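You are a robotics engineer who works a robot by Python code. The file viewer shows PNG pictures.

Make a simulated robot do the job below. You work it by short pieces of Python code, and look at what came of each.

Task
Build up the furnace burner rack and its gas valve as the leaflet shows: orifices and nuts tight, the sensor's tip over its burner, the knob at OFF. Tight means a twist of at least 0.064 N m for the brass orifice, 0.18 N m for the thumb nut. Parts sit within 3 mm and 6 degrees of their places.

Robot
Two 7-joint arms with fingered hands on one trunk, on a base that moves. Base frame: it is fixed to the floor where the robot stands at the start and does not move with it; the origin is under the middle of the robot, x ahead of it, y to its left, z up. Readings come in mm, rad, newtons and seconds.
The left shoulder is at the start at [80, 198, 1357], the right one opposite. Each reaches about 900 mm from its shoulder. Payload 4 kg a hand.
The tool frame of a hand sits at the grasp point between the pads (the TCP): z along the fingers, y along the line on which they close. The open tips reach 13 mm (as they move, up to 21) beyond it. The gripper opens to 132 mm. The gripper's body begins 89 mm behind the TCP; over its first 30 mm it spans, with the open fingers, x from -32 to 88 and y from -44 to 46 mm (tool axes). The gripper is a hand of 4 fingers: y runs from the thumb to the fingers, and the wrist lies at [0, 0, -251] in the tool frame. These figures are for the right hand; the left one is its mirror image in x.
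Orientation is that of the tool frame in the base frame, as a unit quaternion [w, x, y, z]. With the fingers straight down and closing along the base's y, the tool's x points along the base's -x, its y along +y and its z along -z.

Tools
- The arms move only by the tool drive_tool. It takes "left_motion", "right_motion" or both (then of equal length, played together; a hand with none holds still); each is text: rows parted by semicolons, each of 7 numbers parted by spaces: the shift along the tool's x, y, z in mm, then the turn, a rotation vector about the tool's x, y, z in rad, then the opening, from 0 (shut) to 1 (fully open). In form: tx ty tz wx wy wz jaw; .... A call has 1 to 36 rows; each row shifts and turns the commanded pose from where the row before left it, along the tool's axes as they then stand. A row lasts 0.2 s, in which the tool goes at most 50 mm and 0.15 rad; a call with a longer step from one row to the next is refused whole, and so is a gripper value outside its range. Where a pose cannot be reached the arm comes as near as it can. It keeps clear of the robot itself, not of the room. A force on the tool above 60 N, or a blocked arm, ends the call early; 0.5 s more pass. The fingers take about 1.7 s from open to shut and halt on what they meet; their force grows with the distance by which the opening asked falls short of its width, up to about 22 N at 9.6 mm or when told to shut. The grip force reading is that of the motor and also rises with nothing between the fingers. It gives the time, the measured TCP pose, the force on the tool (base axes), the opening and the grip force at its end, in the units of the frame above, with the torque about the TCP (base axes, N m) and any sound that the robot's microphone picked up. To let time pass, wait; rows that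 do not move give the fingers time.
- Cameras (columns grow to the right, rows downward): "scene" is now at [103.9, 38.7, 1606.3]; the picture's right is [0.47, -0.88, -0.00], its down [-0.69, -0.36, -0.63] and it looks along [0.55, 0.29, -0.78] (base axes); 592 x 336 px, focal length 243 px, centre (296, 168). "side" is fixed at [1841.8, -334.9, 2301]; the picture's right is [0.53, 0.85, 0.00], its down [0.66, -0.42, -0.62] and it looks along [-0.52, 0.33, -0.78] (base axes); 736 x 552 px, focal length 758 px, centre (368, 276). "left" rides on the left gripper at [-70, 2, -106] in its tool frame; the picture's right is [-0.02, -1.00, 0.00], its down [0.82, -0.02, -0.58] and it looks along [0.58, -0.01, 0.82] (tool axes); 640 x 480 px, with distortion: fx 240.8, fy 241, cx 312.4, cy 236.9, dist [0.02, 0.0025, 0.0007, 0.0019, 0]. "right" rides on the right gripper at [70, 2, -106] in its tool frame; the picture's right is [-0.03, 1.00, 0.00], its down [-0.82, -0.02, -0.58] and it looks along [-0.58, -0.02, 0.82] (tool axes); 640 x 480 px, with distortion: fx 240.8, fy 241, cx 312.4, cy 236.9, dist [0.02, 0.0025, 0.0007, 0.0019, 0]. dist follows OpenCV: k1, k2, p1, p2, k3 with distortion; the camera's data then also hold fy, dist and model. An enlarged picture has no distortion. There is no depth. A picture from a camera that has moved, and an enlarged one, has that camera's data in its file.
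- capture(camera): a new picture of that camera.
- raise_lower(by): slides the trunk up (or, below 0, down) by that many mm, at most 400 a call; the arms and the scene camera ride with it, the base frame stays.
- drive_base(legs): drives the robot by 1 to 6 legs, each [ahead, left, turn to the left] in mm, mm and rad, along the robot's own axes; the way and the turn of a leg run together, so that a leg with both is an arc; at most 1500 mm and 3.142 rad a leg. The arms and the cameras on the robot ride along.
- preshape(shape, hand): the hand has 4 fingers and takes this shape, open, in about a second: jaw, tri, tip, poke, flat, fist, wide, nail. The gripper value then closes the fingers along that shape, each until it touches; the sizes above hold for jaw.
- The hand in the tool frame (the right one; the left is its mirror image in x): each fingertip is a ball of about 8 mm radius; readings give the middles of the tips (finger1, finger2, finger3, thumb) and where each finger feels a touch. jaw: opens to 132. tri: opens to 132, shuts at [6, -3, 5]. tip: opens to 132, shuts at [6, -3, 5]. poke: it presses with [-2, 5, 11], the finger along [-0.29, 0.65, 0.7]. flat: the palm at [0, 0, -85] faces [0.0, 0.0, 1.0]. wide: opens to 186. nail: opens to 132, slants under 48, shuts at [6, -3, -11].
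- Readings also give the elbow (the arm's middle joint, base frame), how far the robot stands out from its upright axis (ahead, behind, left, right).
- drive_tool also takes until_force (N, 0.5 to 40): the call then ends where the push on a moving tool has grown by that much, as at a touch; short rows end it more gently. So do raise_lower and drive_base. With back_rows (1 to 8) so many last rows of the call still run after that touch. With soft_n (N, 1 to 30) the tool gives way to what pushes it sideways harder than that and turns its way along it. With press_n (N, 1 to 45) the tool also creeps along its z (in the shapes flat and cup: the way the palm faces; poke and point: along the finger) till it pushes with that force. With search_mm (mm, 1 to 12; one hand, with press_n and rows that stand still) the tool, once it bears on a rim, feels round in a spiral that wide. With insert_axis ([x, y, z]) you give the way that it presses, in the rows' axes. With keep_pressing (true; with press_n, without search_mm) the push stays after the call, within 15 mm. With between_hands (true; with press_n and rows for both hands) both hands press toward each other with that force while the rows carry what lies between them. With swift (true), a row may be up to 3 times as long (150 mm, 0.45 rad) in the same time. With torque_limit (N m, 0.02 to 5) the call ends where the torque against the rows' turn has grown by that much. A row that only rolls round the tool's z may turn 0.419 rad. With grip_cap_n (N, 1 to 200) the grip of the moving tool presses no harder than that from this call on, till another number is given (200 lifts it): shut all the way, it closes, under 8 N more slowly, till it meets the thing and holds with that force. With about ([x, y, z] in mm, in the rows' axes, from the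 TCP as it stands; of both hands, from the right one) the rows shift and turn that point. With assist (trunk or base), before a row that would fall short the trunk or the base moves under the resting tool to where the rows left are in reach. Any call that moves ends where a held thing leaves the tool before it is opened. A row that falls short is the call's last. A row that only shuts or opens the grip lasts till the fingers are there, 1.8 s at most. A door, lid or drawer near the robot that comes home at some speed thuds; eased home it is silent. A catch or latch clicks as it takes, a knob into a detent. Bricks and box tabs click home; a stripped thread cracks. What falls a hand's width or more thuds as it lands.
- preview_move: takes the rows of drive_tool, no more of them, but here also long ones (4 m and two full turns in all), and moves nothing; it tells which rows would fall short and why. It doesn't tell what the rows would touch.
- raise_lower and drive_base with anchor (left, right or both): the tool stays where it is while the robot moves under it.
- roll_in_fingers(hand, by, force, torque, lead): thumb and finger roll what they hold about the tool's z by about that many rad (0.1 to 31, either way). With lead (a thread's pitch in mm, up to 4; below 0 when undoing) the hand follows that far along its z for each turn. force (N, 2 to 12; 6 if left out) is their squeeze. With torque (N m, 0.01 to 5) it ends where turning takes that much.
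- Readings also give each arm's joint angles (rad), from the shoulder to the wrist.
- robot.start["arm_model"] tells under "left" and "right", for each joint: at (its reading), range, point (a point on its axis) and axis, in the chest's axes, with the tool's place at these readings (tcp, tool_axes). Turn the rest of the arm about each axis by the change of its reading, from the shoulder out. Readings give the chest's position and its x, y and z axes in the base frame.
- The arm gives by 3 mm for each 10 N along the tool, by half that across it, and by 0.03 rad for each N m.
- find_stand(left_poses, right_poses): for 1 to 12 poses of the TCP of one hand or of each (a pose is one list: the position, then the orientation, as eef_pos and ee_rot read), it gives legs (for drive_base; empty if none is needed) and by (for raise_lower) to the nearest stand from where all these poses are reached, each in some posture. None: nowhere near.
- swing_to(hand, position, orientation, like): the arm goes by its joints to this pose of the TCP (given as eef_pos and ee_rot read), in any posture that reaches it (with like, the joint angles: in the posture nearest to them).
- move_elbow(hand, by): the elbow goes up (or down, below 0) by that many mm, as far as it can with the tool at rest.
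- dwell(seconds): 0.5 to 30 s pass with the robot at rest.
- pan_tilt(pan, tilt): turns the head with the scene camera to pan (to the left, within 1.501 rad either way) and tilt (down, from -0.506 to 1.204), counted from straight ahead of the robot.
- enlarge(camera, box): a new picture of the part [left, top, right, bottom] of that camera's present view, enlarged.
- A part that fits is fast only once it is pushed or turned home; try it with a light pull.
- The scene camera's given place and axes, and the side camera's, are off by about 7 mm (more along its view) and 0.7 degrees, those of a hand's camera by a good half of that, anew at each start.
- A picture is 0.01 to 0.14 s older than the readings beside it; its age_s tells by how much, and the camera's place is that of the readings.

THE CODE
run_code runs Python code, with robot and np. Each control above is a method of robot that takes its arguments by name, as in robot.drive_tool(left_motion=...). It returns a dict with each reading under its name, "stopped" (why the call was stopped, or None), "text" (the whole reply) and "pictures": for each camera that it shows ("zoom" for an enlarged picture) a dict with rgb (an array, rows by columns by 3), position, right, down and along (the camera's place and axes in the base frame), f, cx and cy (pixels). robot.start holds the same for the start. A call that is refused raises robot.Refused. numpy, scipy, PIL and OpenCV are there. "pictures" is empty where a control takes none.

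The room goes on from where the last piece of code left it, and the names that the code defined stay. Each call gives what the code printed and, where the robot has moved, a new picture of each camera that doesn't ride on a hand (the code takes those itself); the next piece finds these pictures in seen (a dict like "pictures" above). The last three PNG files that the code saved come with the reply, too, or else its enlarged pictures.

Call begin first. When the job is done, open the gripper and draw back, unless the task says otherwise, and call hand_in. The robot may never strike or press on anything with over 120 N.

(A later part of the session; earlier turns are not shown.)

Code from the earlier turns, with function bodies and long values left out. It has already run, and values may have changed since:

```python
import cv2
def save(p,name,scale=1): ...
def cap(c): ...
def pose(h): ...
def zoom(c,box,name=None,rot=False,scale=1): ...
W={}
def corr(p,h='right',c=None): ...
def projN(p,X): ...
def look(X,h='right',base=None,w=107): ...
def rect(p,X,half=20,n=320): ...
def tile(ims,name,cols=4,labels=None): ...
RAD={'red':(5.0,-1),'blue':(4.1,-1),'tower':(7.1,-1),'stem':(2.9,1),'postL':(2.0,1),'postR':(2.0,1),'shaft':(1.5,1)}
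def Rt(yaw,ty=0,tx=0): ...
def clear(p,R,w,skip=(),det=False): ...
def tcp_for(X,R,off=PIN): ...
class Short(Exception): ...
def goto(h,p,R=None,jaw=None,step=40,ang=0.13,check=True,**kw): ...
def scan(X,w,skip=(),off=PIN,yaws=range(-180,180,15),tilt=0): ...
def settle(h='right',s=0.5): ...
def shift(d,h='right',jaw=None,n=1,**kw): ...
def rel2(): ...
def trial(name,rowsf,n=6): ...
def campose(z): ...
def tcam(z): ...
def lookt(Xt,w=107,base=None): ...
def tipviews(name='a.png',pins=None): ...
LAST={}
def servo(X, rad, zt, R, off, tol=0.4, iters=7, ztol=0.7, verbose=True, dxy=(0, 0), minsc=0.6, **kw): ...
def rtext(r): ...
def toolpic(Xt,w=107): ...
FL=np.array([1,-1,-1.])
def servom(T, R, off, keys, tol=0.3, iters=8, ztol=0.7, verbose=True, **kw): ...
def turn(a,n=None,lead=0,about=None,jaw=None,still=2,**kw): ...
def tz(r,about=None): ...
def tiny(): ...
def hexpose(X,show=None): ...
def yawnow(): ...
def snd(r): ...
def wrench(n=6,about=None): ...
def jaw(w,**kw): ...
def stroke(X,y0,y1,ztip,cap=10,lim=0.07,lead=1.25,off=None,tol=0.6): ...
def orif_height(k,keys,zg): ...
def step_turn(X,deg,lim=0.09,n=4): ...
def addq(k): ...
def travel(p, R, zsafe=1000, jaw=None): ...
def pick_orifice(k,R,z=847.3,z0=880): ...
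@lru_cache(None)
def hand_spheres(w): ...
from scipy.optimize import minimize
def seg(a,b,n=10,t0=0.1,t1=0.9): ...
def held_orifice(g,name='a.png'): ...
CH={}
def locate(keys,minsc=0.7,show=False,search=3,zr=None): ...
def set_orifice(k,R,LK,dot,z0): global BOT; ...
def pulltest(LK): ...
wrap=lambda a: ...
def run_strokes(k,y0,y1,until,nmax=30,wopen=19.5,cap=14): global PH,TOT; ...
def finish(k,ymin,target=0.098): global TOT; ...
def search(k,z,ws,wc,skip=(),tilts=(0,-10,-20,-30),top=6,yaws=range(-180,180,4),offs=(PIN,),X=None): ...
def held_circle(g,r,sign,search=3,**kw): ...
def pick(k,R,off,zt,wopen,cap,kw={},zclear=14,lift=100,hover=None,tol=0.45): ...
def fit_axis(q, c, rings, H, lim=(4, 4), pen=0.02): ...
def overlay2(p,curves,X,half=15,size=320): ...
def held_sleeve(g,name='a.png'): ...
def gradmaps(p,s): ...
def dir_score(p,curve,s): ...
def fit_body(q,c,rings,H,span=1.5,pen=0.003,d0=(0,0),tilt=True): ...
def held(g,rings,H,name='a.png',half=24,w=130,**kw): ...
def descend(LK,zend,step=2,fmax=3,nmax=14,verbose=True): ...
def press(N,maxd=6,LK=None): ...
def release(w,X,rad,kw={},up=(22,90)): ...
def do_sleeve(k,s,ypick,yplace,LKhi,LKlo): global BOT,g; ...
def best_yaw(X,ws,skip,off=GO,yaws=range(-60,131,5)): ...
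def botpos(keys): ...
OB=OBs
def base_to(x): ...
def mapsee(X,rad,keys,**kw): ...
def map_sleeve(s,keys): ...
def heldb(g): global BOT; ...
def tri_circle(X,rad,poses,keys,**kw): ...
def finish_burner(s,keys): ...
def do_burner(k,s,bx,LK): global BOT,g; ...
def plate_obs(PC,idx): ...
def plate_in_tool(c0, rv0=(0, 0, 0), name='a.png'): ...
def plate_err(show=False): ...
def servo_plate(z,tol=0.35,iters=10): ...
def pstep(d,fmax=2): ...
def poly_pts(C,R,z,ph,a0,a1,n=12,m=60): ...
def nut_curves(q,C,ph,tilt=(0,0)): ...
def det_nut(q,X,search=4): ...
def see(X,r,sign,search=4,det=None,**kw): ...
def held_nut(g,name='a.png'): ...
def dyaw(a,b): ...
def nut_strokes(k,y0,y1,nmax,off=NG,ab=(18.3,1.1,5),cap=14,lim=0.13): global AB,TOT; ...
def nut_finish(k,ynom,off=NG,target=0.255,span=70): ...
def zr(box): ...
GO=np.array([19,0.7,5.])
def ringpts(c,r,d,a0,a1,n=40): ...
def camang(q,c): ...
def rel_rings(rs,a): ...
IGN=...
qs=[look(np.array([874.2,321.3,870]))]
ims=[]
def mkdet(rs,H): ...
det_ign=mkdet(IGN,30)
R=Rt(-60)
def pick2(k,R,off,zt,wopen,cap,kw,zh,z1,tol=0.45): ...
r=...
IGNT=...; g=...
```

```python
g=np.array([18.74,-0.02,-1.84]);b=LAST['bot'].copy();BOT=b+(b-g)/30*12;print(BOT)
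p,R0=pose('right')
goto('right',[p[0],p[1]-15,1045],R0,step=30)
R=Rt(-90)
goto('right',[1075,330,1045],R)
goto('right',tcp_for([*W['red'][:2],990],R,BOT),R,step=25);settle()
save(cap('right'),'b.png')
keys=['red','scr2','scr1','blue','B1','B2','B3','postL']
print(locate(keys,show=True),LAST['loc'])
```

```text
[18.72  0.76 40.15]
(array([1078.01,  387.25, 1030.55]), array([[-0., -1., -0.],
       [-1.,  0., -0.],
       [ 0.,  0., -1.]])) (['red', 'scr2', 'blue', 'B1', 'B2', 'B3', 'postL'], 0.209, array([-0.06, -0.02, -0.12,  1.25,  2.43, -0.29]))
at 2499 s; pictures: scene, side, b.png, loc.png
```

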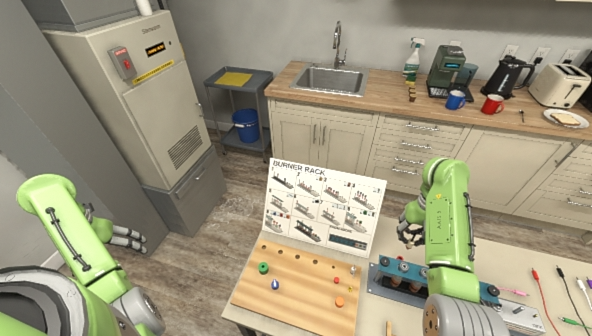

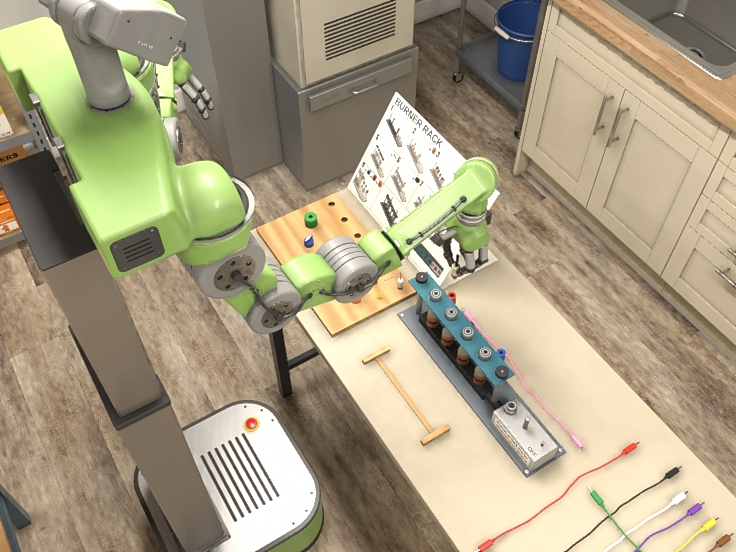

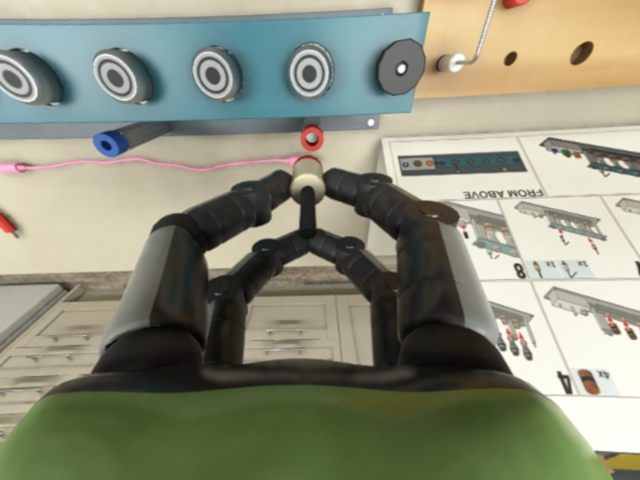

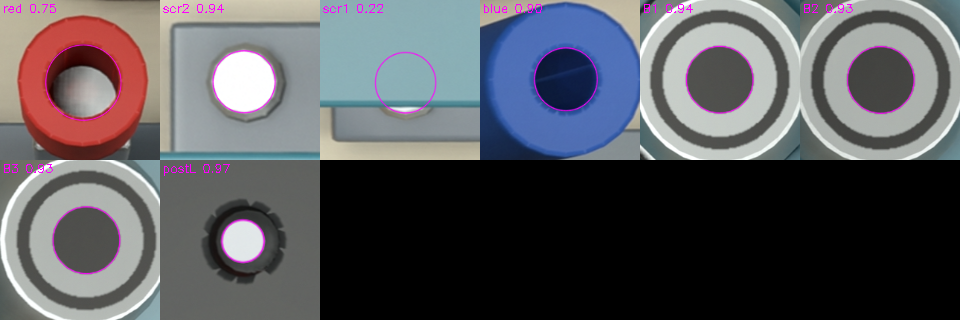

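```python
print(CH)
fixed=['red','scr2','blue','postL']
for k in['B1','B2','B3','B4']:
    try:
        C,rr,sc=mapsee(W[k],RAD[k],fixed);print(k,C-W[k],sc,LAST['loc'][1])
        if sc>0.8:W[k]=C
    except Exception as e:print(k,e)
keys=['red','scr2','blue','B1','B2','B3','postL']
servom([*W['red'][:2],975],R,BOT,keys,tol=0.6,ztol=2)
r=shift([0,0,-35],n=5,until_force=3);print(r['stopped'])
servom([*W['red'][:2],940],R,BOT,keys,tol=0.4,ztol=1,show=True)
g=held(g,IGNT,30,half=34,w=150);save(cap('right'),'b.png')
```

```text
{'q1': (1, 0.5, -1.0), 'q2': (1, 0.5, -1.0), 'q3': (1, 0.5, -1.0), 'q4': (1, 0.5, -1.0), 'v1': (-0.5, 1.5, 1.5), 'v2': (-0.5, 1.5, 1.5), 'v3': (-0.5, 1.5, 1.5), 'v4': (-0.5, 1.5, 1.5)}
B1 [-0.45  0.15  0.  ] 0.9359365 0.126
B2 [-0.4   0.09  0.  ] 0.93429756 0.127
B3 [0.22 0.   0.  ] 0.93106705 0.128
B4 [0.08 0.04 0.  ] 0.9304088 0.127
  servom 3 err [-0.09  0.39  0.13] tilt [ 0.03 -0.27 -0.23] (['red', 'scr2', 'blue', 'B1', 'B2', 'B3', 'postL'], 0.083, array([ 0.63,  0.56, -0.28,  1.86, -0.1 , -0.38]))
None
  servom 0 err [0.24 0.17 0.25] tilt [-0.01 -0.32 -0.2 ] (['scr2', 'blue', 'B1', 'B2', 'B3', 'postL'], 0.019, array([-0.86,  0.22, -1.11,  1.21, -0.07, -0.49]))
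held top [18.77  0.53 -1.84] bot [18.68  0.1  28.16] sc 4.66
at 2503 s; pictures: scene, side, loc.png, a.png, b.png
```

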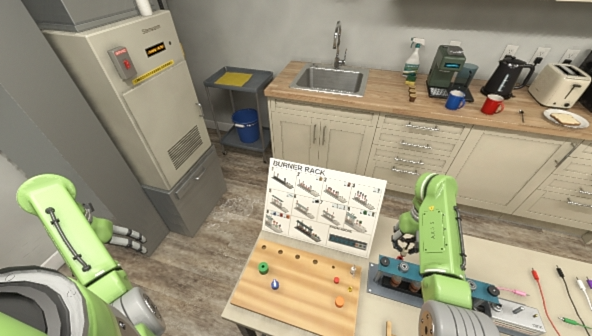

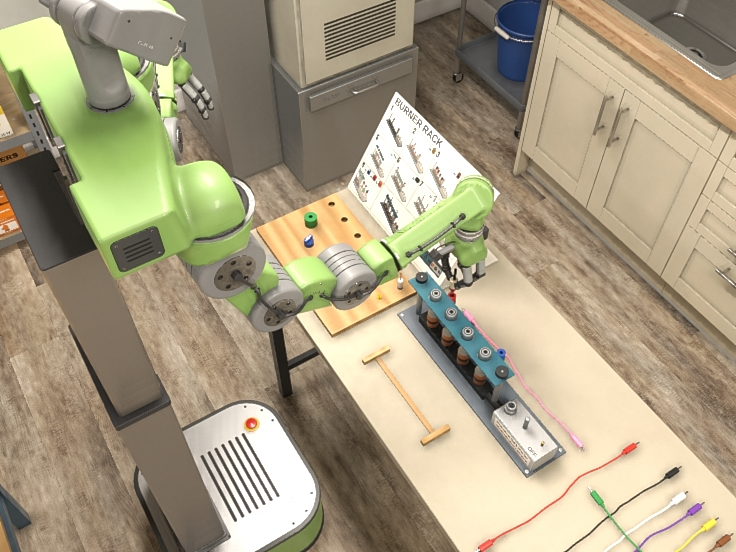

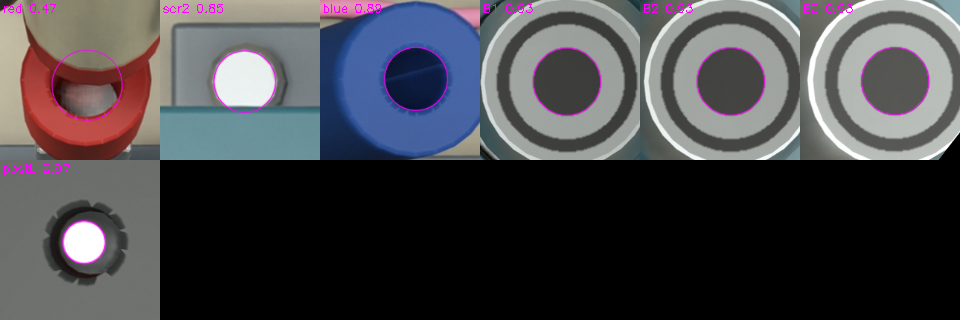

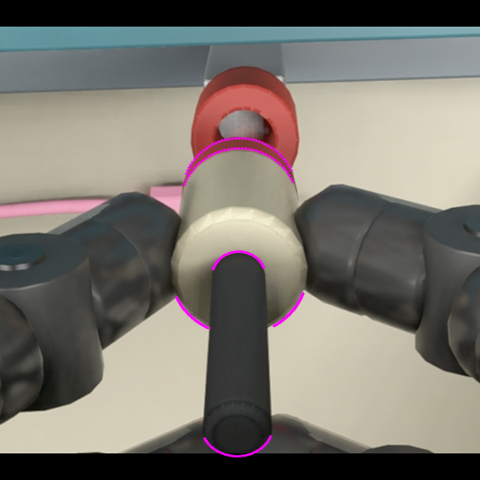

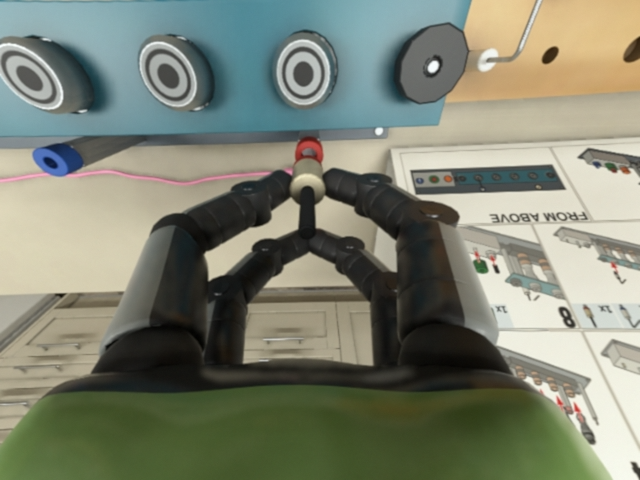

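```python
keys=['scr2','blue','B1','B2','B3','postL']
def upd_bot(rings,H,L,half=34):
    global g,BOT
    g=held(g,rings,H,half=half,w=150);b=LAST['bot'].copy();BOT=b+(b-g)/H*L
upd_bot(IGNT,30,12)
servom([*W['red'][:2],927],R,BOT,keys,tol=0.3)
upd_bot(IGNT,30,12);print(botpos(keys)-W['red'])
e=botpos(keys)-W['red']
if np.hypot(*e[:2])>0.35: servom([*W['red'][:2],927],R,BOT,keys,tol=0.25)
z,F=descend(keys,909,step=1.5,fmax=3)
upd_bot(IGNT,30,12);print(botpos(keys)-W['red'])
```

```text
held top [18.76  0.53 -1.84] bot [18.67  0.1  28.16] sc 4.62
  servom 2 err [ 0.1   0.12 -0.59] tilt [-0.01 -0.33 -0.21] (['blue', 'B1', 'B2', 'postL'], 0.009, array([-0.46,  0.37, -0.15, -0.21,  0.89,  0.53]))
held top [18.73  0.39 -1.84] bot [18.69  0.06 28.16] sc 4.48
[-0.1  -0.17  4.24]
925.8 [0.4, 0.2, -1.0] | 924.9 [-0.4, -0.0, -0.4] | 922.7 [-0.4, 0.0, -0.3] | 921.2 [-0.5, 0.0, 0.7] | 920.0 [-0.3, -0.1, 1.1] | 918.8 [-0.6, -0.2, 2.2]
held top [18.54  0.18 -1.84] bot [18.67  0.4  28.16] sc 4.49
[ 0.09  0.41 -3.85]
at 2512 s; pictures: scene, side, a.png
```

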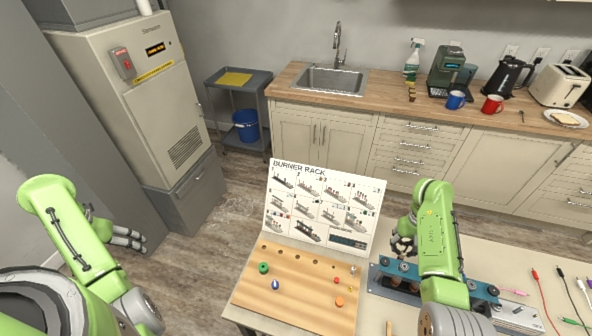

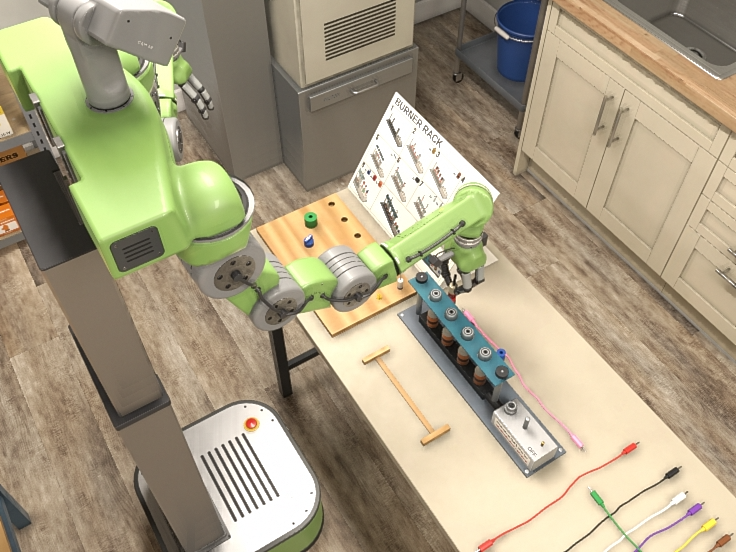

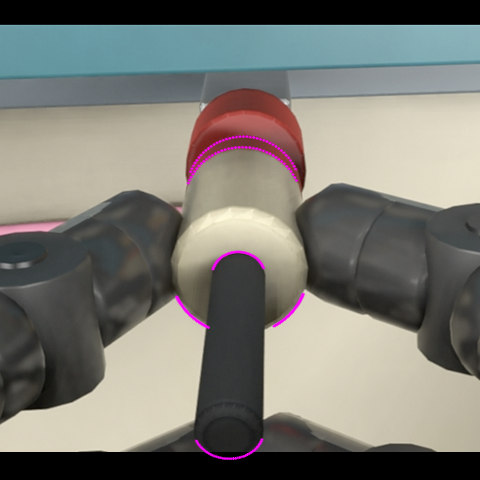

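```python
def sidezoom(X,name='b.png',h=45):
    s=cap('side');u,v=projN(s,np.array(X,float))[0];return zoom('side',[u-h,v-h*.75,u+h,v+h*.75],name)
def pushin(keys,zend,fmax,step=1.0,nmax=14):
    for i in range(nmax):
        r=shift([0,0,-step],n=1);F=settle()['right_mean force'];b=botpos(keys)
        print('%.1f'%b[2],np.round(F,1).tolist(),snd(r) or '',end=' | ')
        if F[2]>fmax or b[2]<zend or r['stopped']:break
    print();return b,F
b,F=pushin(keys,910,6)
upd_bot(IGNT,30,12);sidezoom(W['red']+[0,0,12])
```

```text
918.9 [0.4, -0.2, 3.1]  | 917.4 [-0.0, -0.1, 2.8]  | 916.8 [0.6, -0.2, 3.5]  | 916.3 [0.7, 0.2, 4.6]  | 915.9 [0.8, -0.2, 5.8]  | 915.3 [1.0, -0.1, 6.6]  | 
held top [18.42 -0.62 -1.84] bot [18.38  0.05 28.16] sc 4.39
at 2518 s; pictures: scene, side, a.png, b.png
```

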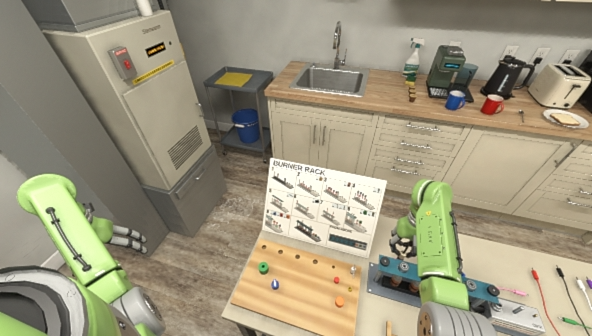

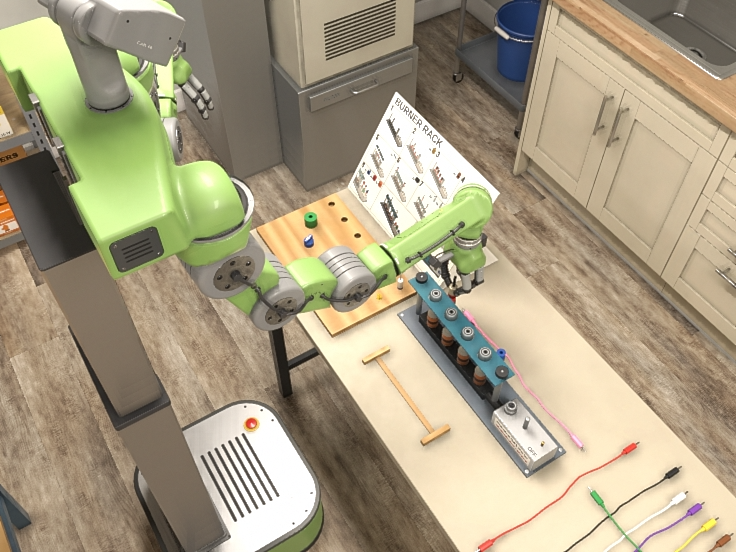

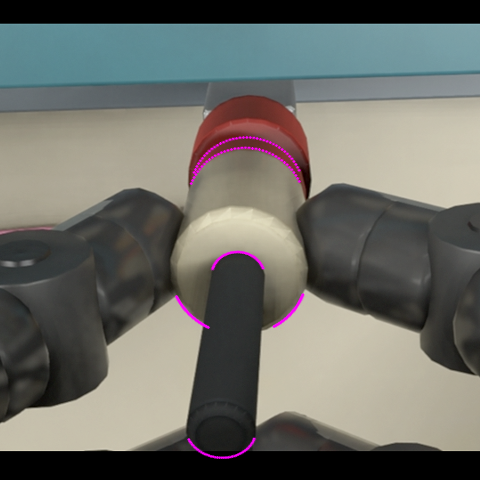

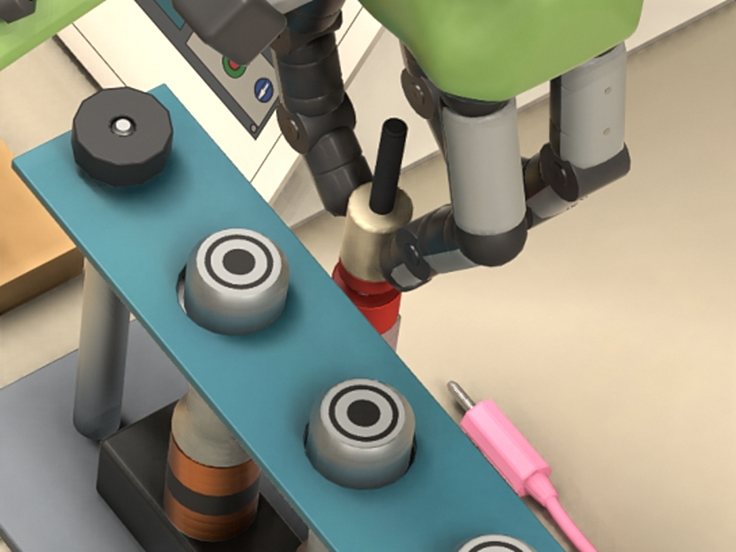

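```python
jaw(0,grip_cap_n=22);print(settle()['right_mean force'])
shift([0.6,0,0]);print(settle()['right_mean force'])
b,F=pushin(keys,909,12,step=1.0,nmax=10)
upd_bot(IGNT,30,12);sidezoom(W['red']+[0,0,12]);print(settle().get('right_touch'))
```

```text
[1.22, 0.27, 5.75]
[-0.29, 0.31, 6.08]
914.6 [-1.2, 0.0, 6.9]  | 913.9 [0.1, -0.4, 8.9]  | 913.6 [0.7, -0.4, 9.0]  | 913.5 [0.2, -0.5, 9.6]  | 911.0 [-0.2, 0.3, 7.2]  | 909.9 [-0.2, -1.0, 7.9]  | 909.3 [0.7, -1.0, 8.8]  | 909.3 [-0.2, -0.8, 10.0]  | 909.1 [-0.4, -0.9, 11.2]  | 908.7 [0.8, -1.9, 13.6]  | 
held top [17.92  0.58 -1.84] bot [18.09  0.55 28.16] sc 4.83
[[18.0, 9.2, 4.2], None, None, [19.4, -9.3, 3.5]]
at 2530 s; pictures: scene, side, a.png, b.png
```

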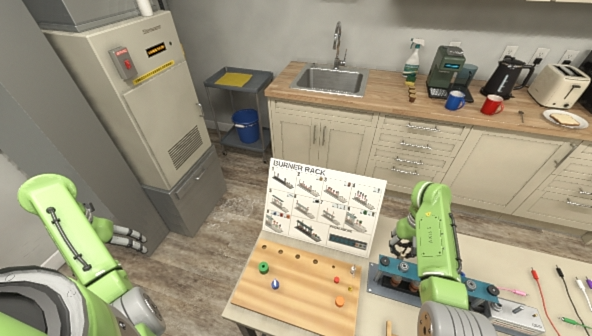

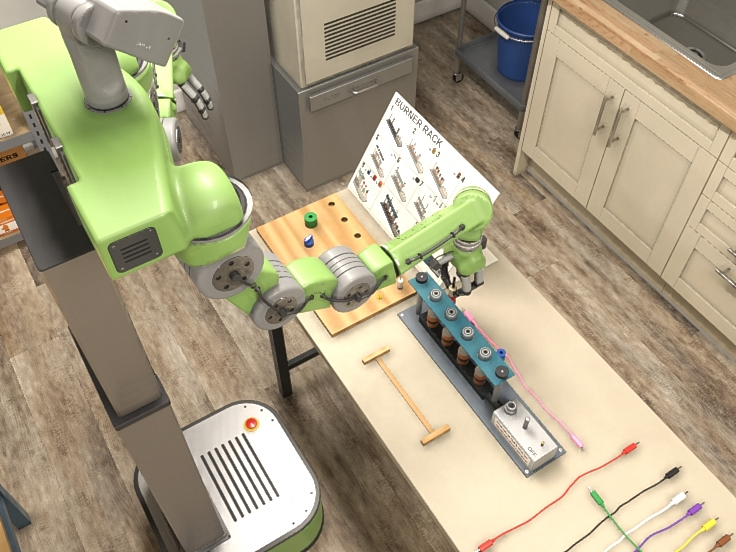

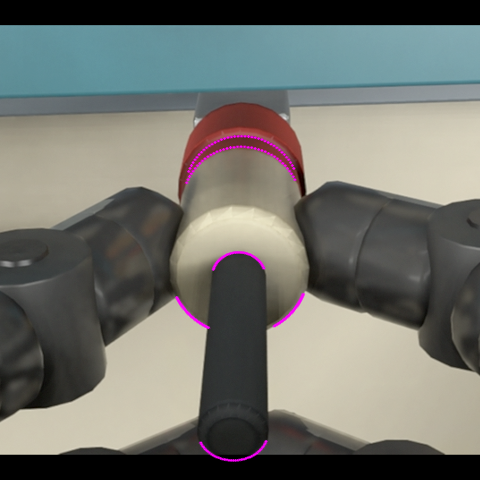

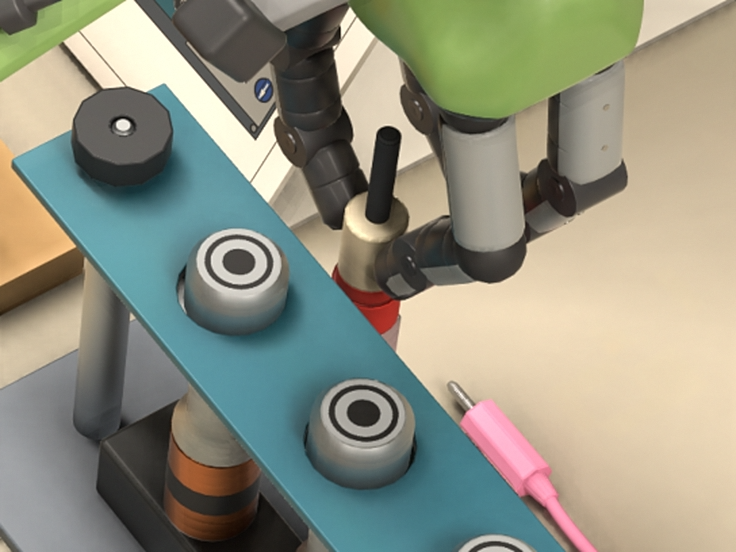

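```python
def unload_pull(keys,N=2.0,nmax=14):
    for i in range(nmax):
        r=shift([0,0,1.0],n=1);F=settle()['right_mean force'];b=botpos(keys)
        print('%.1f'%b[2],np.round(F,1).tolist(),snd(r) or '',end=' | ')
        if F[2]<-N:break
    print();return b,F
b,F=unload_pull(keys,1.8,11)
```

```text
908.8 [-0.6, -2.0, 12.0]  | 908.9 [-0.6, -1.4, 9.6]  | 909.1 [-1.1, -0.7, 8.3]  | 909.2 [-1.1, -0.5, 6.1]  | 909.4 [-1.0, -1.1, 4.4]  | 909.6 [-1.3, 0.8, 2.4]  | 909.6 [-1.5, 0.9, 2.6]  | 909.8 [-1.4, -0.0, 0.1]  | 910.2 [-1.7, 0.8, -2.7]  |
at 2538 s; pictures: scene, side, 6019_zoom.png, 6020_zoom.png, 6021_zoom.png
```

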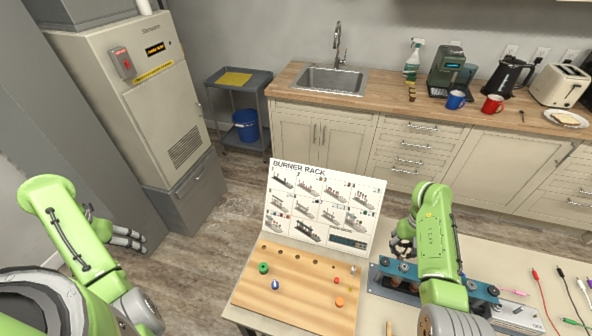

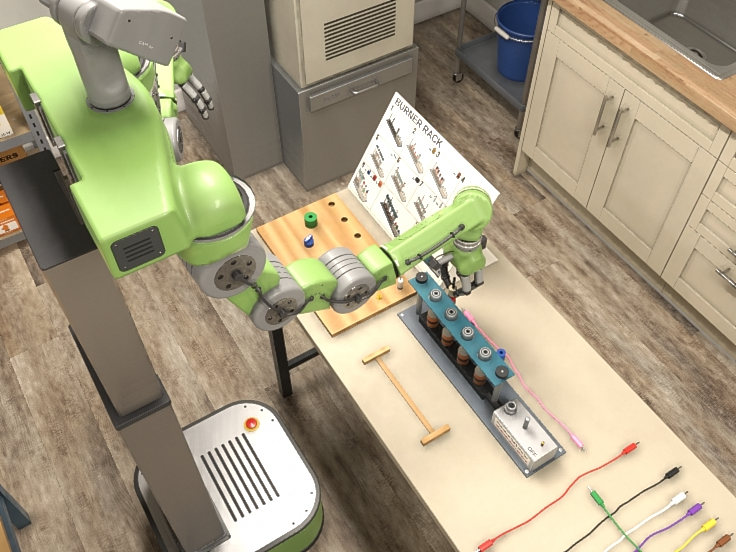

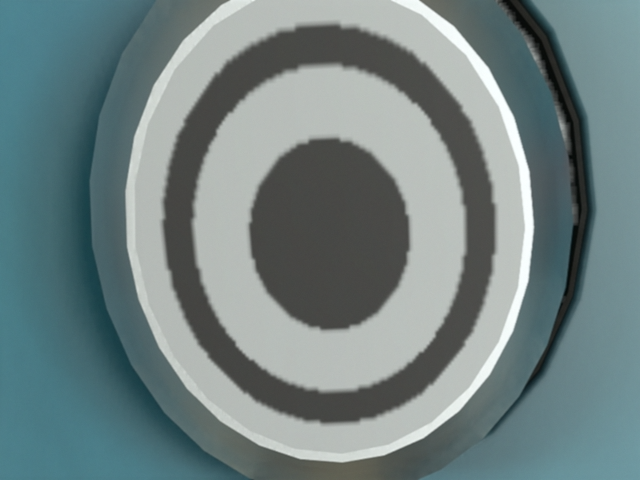

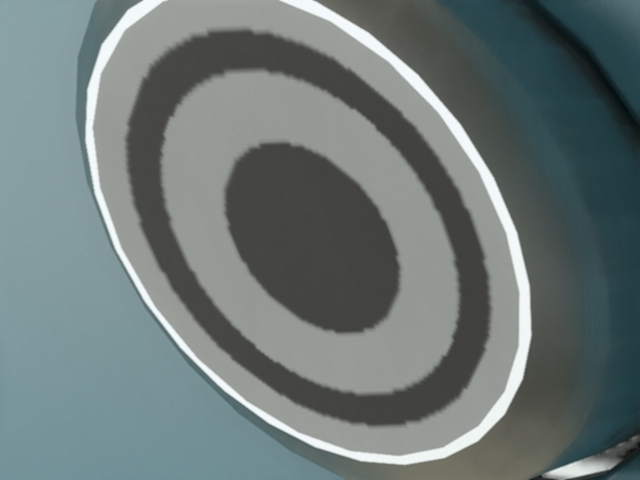

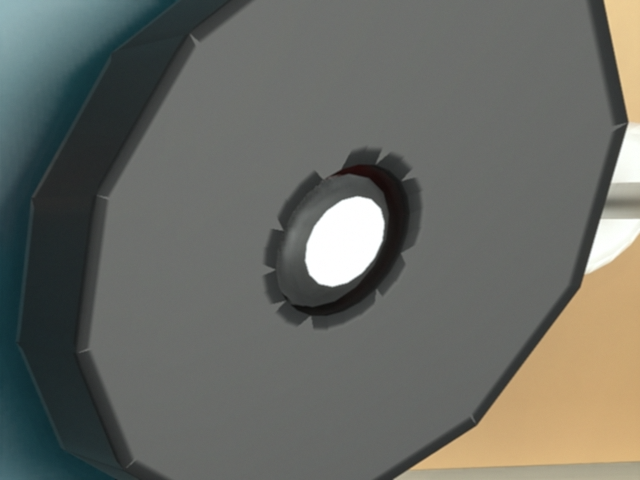

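```python
shift([0,0,-3.5],n=2);print(settle()['right_mean force'])
shift([0,0,1.5]);print(settle()['right_mean force'])
jaw(30);r=settle();print(r.get('right_touch'),r['right_mean force'])
r=shift([0,0,25],n=5,until_force=3);print(r['stopped'])
def mappic(X,keys,w=107):
    p,R=locate(keys);z=look(X,w=w);pz,Rz=campose(z);dR=R@Rz.T;q=dict(z);q['position']=p+dR@(z['position']-pz)
    for a in('right','down','along'):q[a]=dR@z[a]
    return q
c=W['red']+[0,0,30];q=mappic(c+[0,0,3],keys,150)
t,b,cv,sc=fit_body(q,c,rel_rings(IGN,camang(q,c)),30);print(t-c,b-W['red'],sc)
tile([overlay2(q,cv,t,36,560)],'a.png')
r=shift([0,0,30],n=5,until_force=3);print(r['stopped'])
shift([0,0,45],n=2)
OB['ignb']=(*W['red'][:2],9,954);OB['ign']=(*W['red'][:2],3.5,990)
sidezoom(W['red']+[0,0,20]);
```

```text
[-1.84, -0.45, 2.62]
[0.01, 0.75, 2.32]
None [0.44, -0.11, 0.15]
None
[ 0.15 -0.24  0.  ] [0.06 0.18 0.  ] 5.938803239877483
None
at 2546 s; pictures: scene, side, a.png, b.png
```

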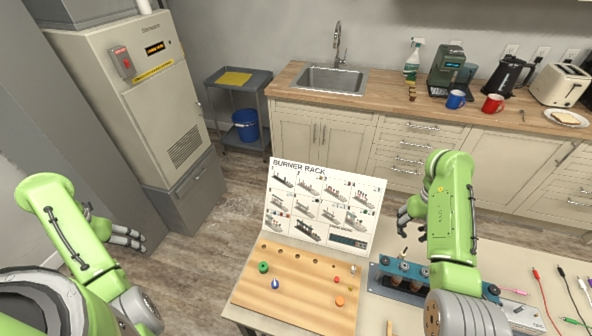

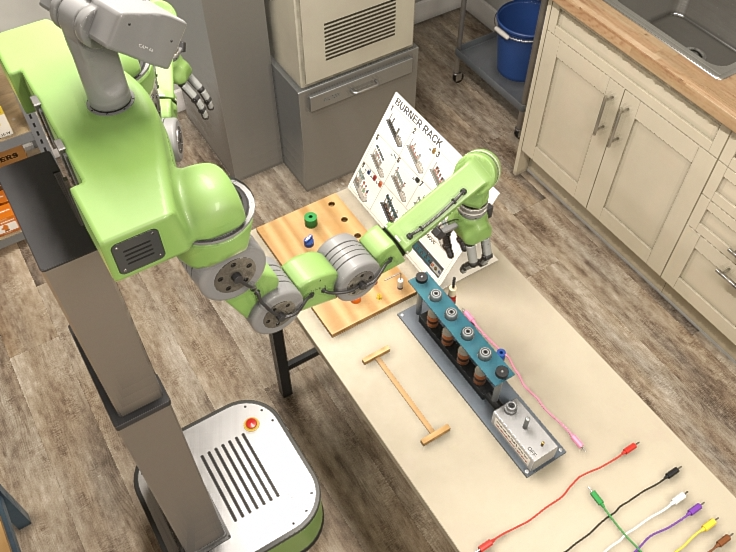

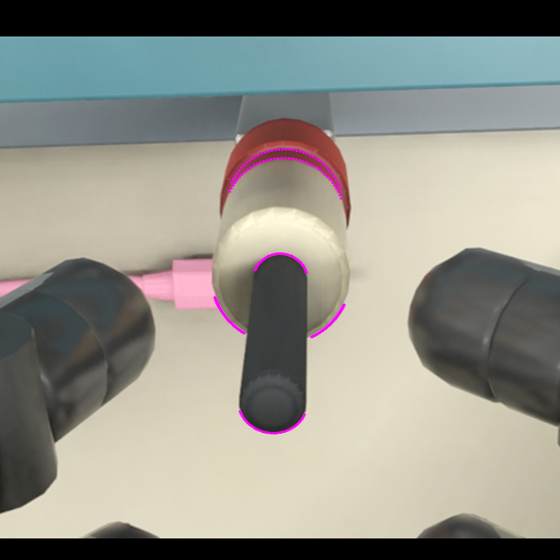

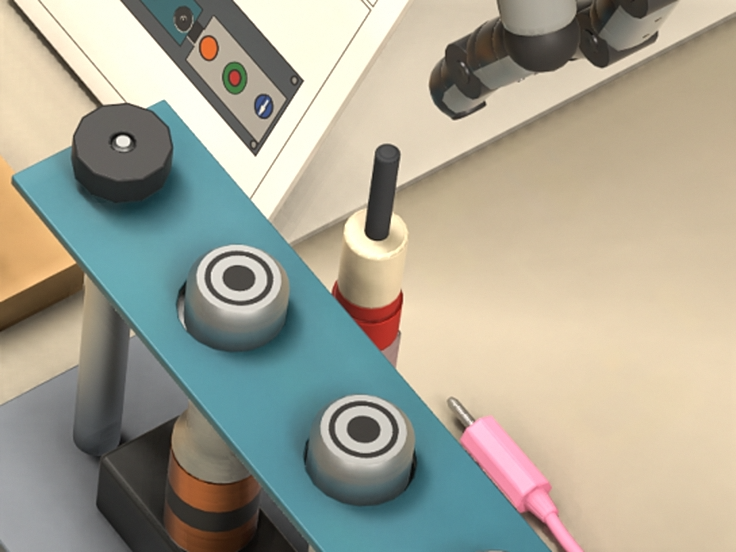

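```python
i=0
for x in np.arange(1000+5,1332,10):
    for y in(296+5,342.7):
        OB['pl%d'%i]=(x,y,6,951.5);i+=1
for x in(1005,1326):
    for y in(311,321,331):OB['pl%d'%i]=(x,y,6,951.5);i+=1
SK=('sens','sensr','sensa0','sensa1','sensa2','sensa3','sensa4')
scan(np.array([940.2,321.3,859]),24,SK,off=GO,yaws=range(-120,-29,10))
scan(np.array([1255.5,369.8,946]),24,SK+('blue',),off=GO,yaws=range(-120,-29,10))
R=Rt(-90)
p,R0=pose('right')
goto('right',[1075,330,1060],R)
goto('right',[925,320,1050],R,jaw=26/132)
goto('right',tcp_for([925,315,985],R,GO),R,step=25);settle()
save(cap('right'),'b.png')
q1=look(np.array([940.2,305,880]),w=107);tile([q1['rgb']],'a.png')
```

```text
t0 x19 -120:-10 -110:-7 -100:-3 -90:1 -80:2 -70:5 -60:8 -50:14 -40:13 -30:7
  t0 x19 -120:1 -110:5 -100:9 -90:13 -80:9 -70:4 -60:0 -50:-4 -40:-6 -30:-8
at 2551 s; pictures: scene, side, b.png, a.png
```

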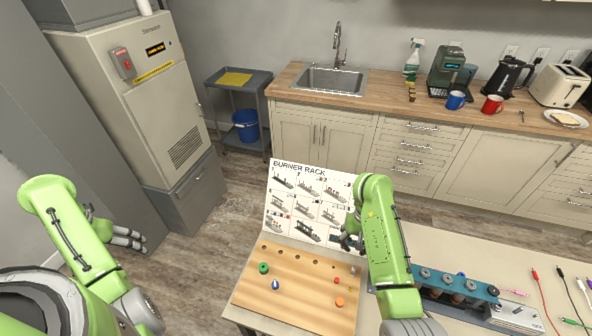

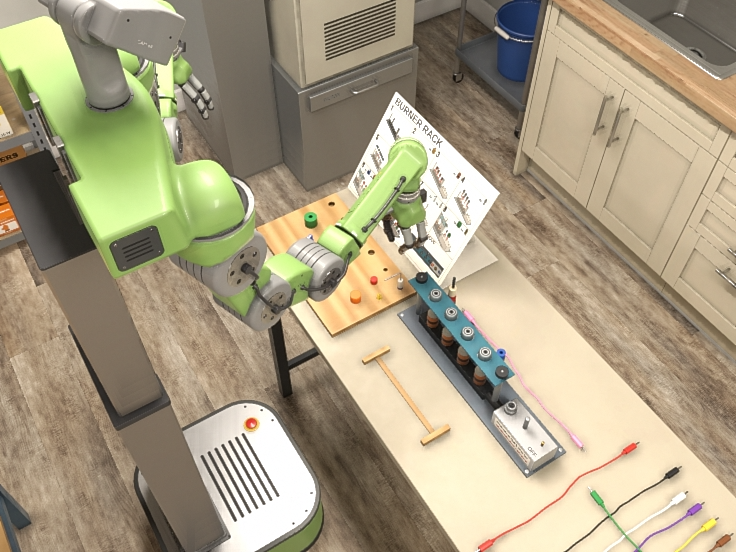

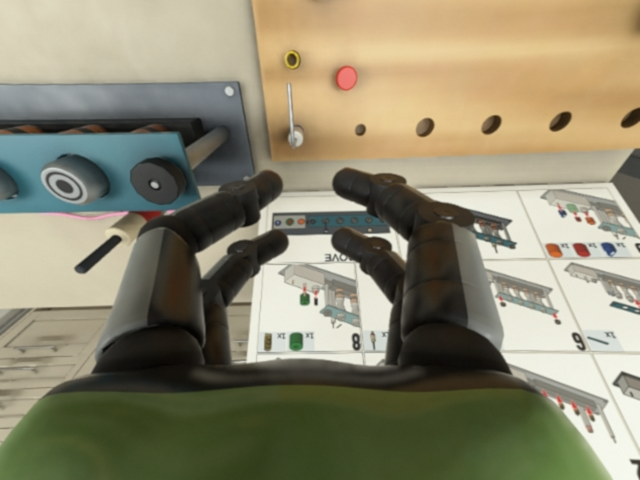

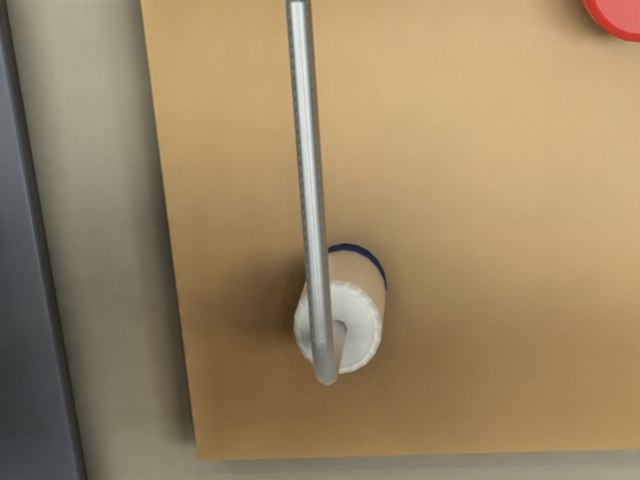

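```python
b=corr(cap('right'))
z=look(np.array([1003,321,951.5]),base=b,w=130)
im=rect(z,np.array([1010,321.7,951.5]),40,640)
for x in range(975,1046,5):
    u=int((x-970)*8);cv2.line(im,(u,0),(u,12 if x%10 else 25),(255,0,255),1)
    if x%10==0:cv2.putText(im,str(x),(u-16,40),0,0.4,(255,0,255))
SEN=[(7,0.6,(100,165),.8),(7,0.6,(-165,-100),.8),(7,25,(-65,65),1),(7,30,(-65,65),.7)]
W['sens']=np.array([940.2,321.3,866.])
q=look(W['sens']+[0,-10,0],base=b);t,bb,cv,sc=fit_body(q,W['sens'],rel_rings(SEN,camang(q,W['sens'])),30,tilt=False);print(t,sc)
tile([im,overlay2(q,cv,t,25,640)],'a.png',2)
```

```text
[939.69 321.01 866.  ] 4.901619716628632
at 2551 s; pictures: a.png
```

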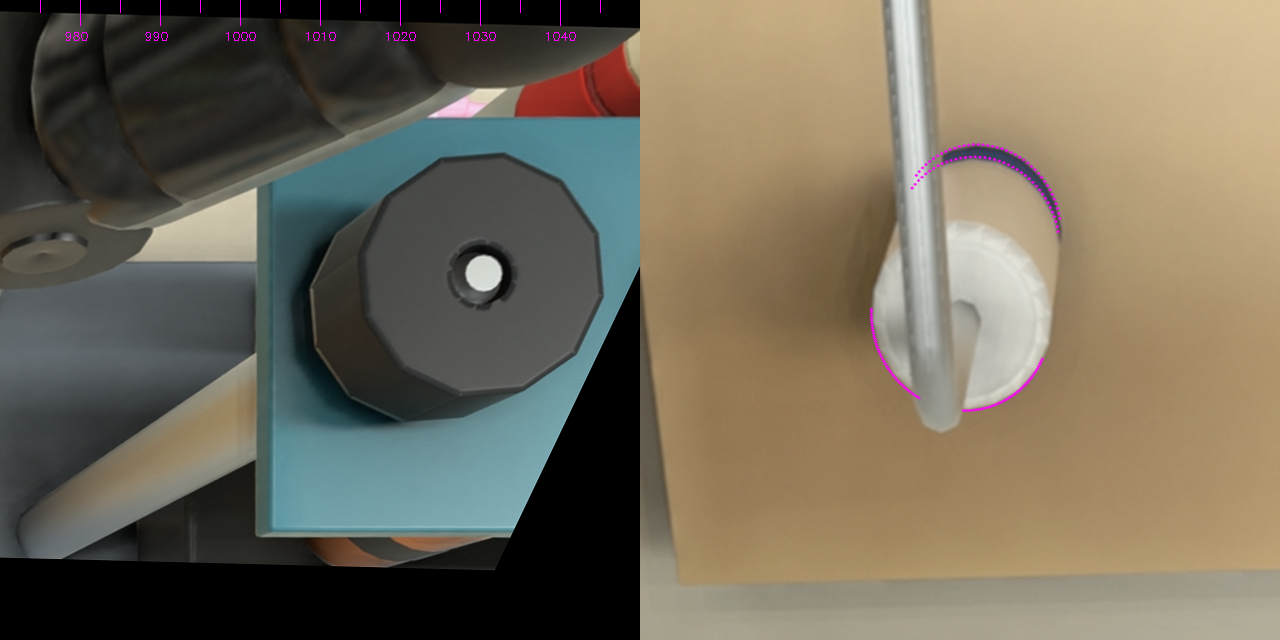

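```python
for k in list(OB):
    if k.startswith('pl') and OB[k][0]<1009: OB[k]=(1010,OB[k][1],6,951.5)
det_sen=mkdet(SEN,30);RAD['sens']=(0,0);kw=dict(det=det_sen,minsc=2)
X=W['sens']
goto('right',tcp_for([935,321.3,985],R,GO),R)
servo(X,(0,0),985,R,GO,tol=1,ztol=2,dxy=(-5,0),**kw)
r=shift([0,0,-60],n=8,until_force=2.5);print(r['stopped'])
assert not r['stopped']
servo(X,(0,0),925,R,GO,tol=0.8,ztol=2,dxy=(-5,0),**kw)
sidezoom([975,321,930],'c.png',70)
r=shift([0,0,-45],n=9,until_force=2.5);print(r['stopped'])
assert not r['stopped']
servo(X,(0,0),880,R,GO,tol=0.6,**kw)
tile([LAST['ov']()],'a.png');save(cap('right'),'b.png')
```

```text
servo 1 err [ 0.29 -0.33  0.37] tilt [-0.09 -0.05 -0.42] C [941.4  320.07 866.  ] sc 4.61
None
  servo 0 err [ 0.5   0.12 -0.19] tilt [-0.07  0.01 -0.28] C [940.54 322.03 866.  ] sc 4.28
None
  servo 3 err [-0.53  0.14 -0.43] tilt [-0.04 -0.05 -0.38] C [940.44 320.63 866.  ] sc 3.48
at 2560 s; pictures: scene, side, c.png, a.png, b.png
```

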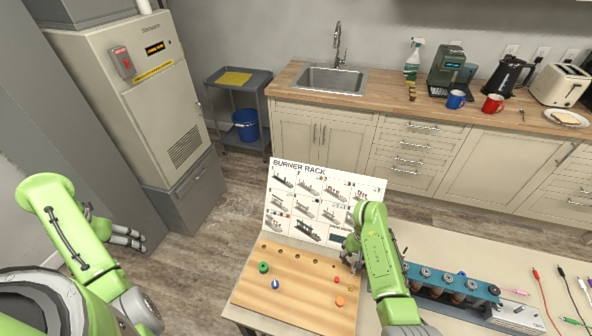

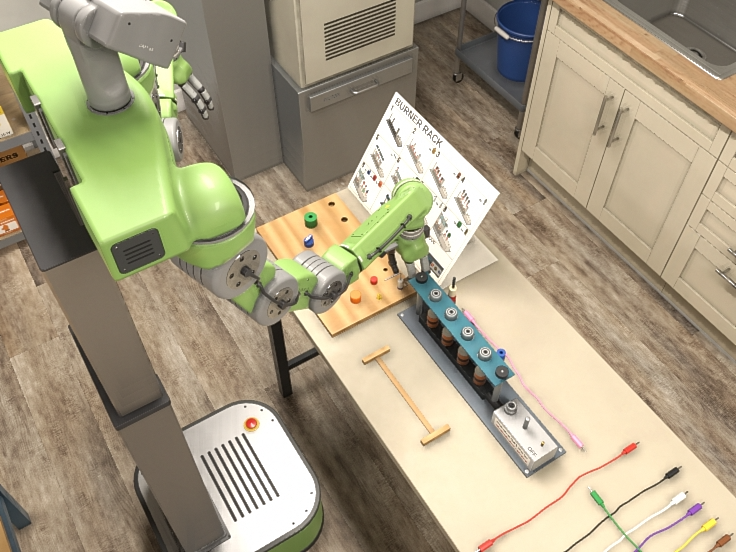

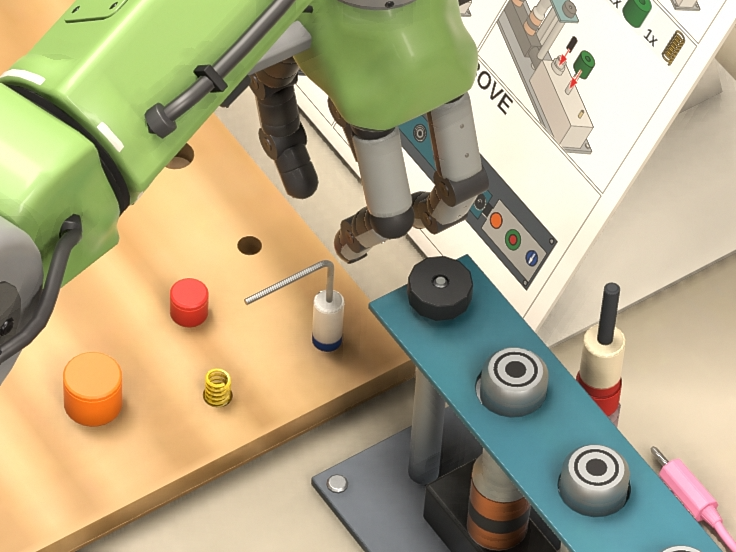

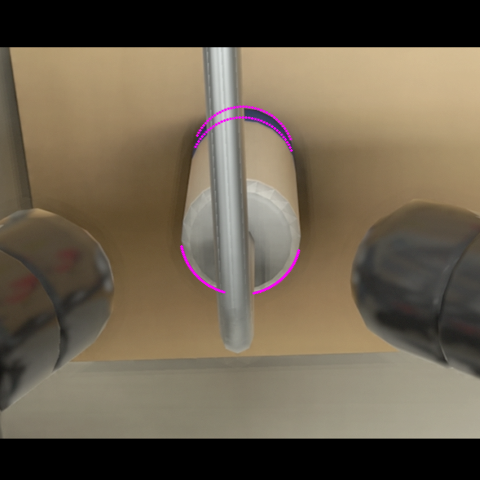

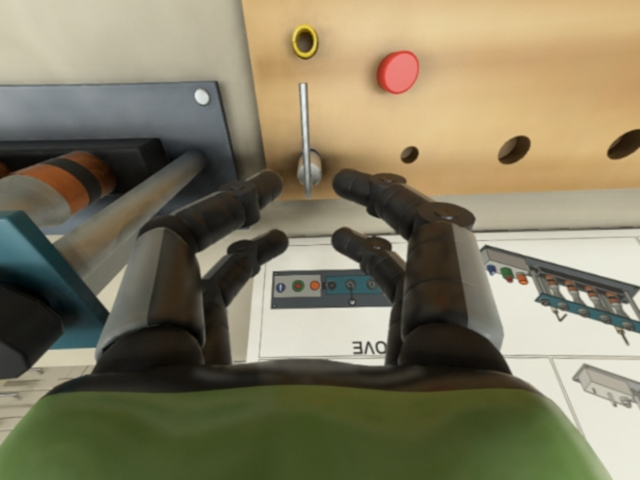

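```python
r=shift([0,0,-21],n=6,until_force=2.5);print(r['stopped']);assert not r['stopped']
e=servo(X,(0,0),859,R,GO,tol=0.4,**kw)
assert np.hypot(*e[:2])<1
jaw(0,grip_cap_n=12);r=settle()
C,p,R0,sc=see(X,0,0,det=det_sen);g=R0.T@(C-p);print('gripped',g,sc,r.get('right_touch'),r['right_mean force'],r['right_grip_width'])
def arm_fit(q,top,up=np.array([0,0,1.]),ph0=0,span=15,hz=30.6):
    # top: centre of the body's top, in q's frame (z up); returns the arm's direction in degrees
    o=top+up*hz
    def curves(ph,rr=1.6,dl=0):
        d=np.array([np.cos(np.radians(ph)),np.sin(np.radians(ph)),0]);d=d-up*(d@up);P=o+np.linspace(7,42,40)[:,None]*d
        n=np.cross(d,P-q['position']);n/=np.linalg.norm(n,axis=1)[:,None]
        return [P+n*(rr+dl),P-n*(rr-dl)]
    best=max((sum(dir_score(q,c,2) for c in curves(ph,1.6,dl)),ph,dl) for ph in np.arange(ph0-span,ph0+span,0.5) for dl in(-0.6,0,0.6))
    f=minimize(lambda x:-sum(dir_score(q,c,1.2) for c in curves(x[0],1.6,x[1])),best[1:],method='Nelder-Mead',options=dict(initial_simplex=np.array([best[1:],np.add(best[1:],[.4,0]),np.add(best[1:],[0,.2])])))
    LAST['armcv']=curves(f.x[0],1.6,f.x[1]);return f.x[0],f.x[1],-f.fun/2
q=toolpic(g+[22,0,-25],170)
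print(arm_fit(q,g*FL));tile([overlay2(q,LAST['armcv'],g*FL+[20,0,28],32,560)],'a.png');save(cap('right'),'b.png')
```

```text
None
  servo 3 err [-0.17  0.17  0.36] tilt [ 0.    0.01 -0.4 ] C [941.04 320.68 866.  ] sc 2.69
gripped [18.17  1.39 -2.62] 2.7914157219283564 [[16.8, 7.2, 3.2], None, None, [16.9, -6.4, 4.2]] [0.31, -0.4, 0.17] 5.8
(np.float64(0.22424146102401832), np.float64(0.20453164114479794), np.float64(3.66694601974965))
at 2566 s; pictures: scene, side, a.png, b.png
```

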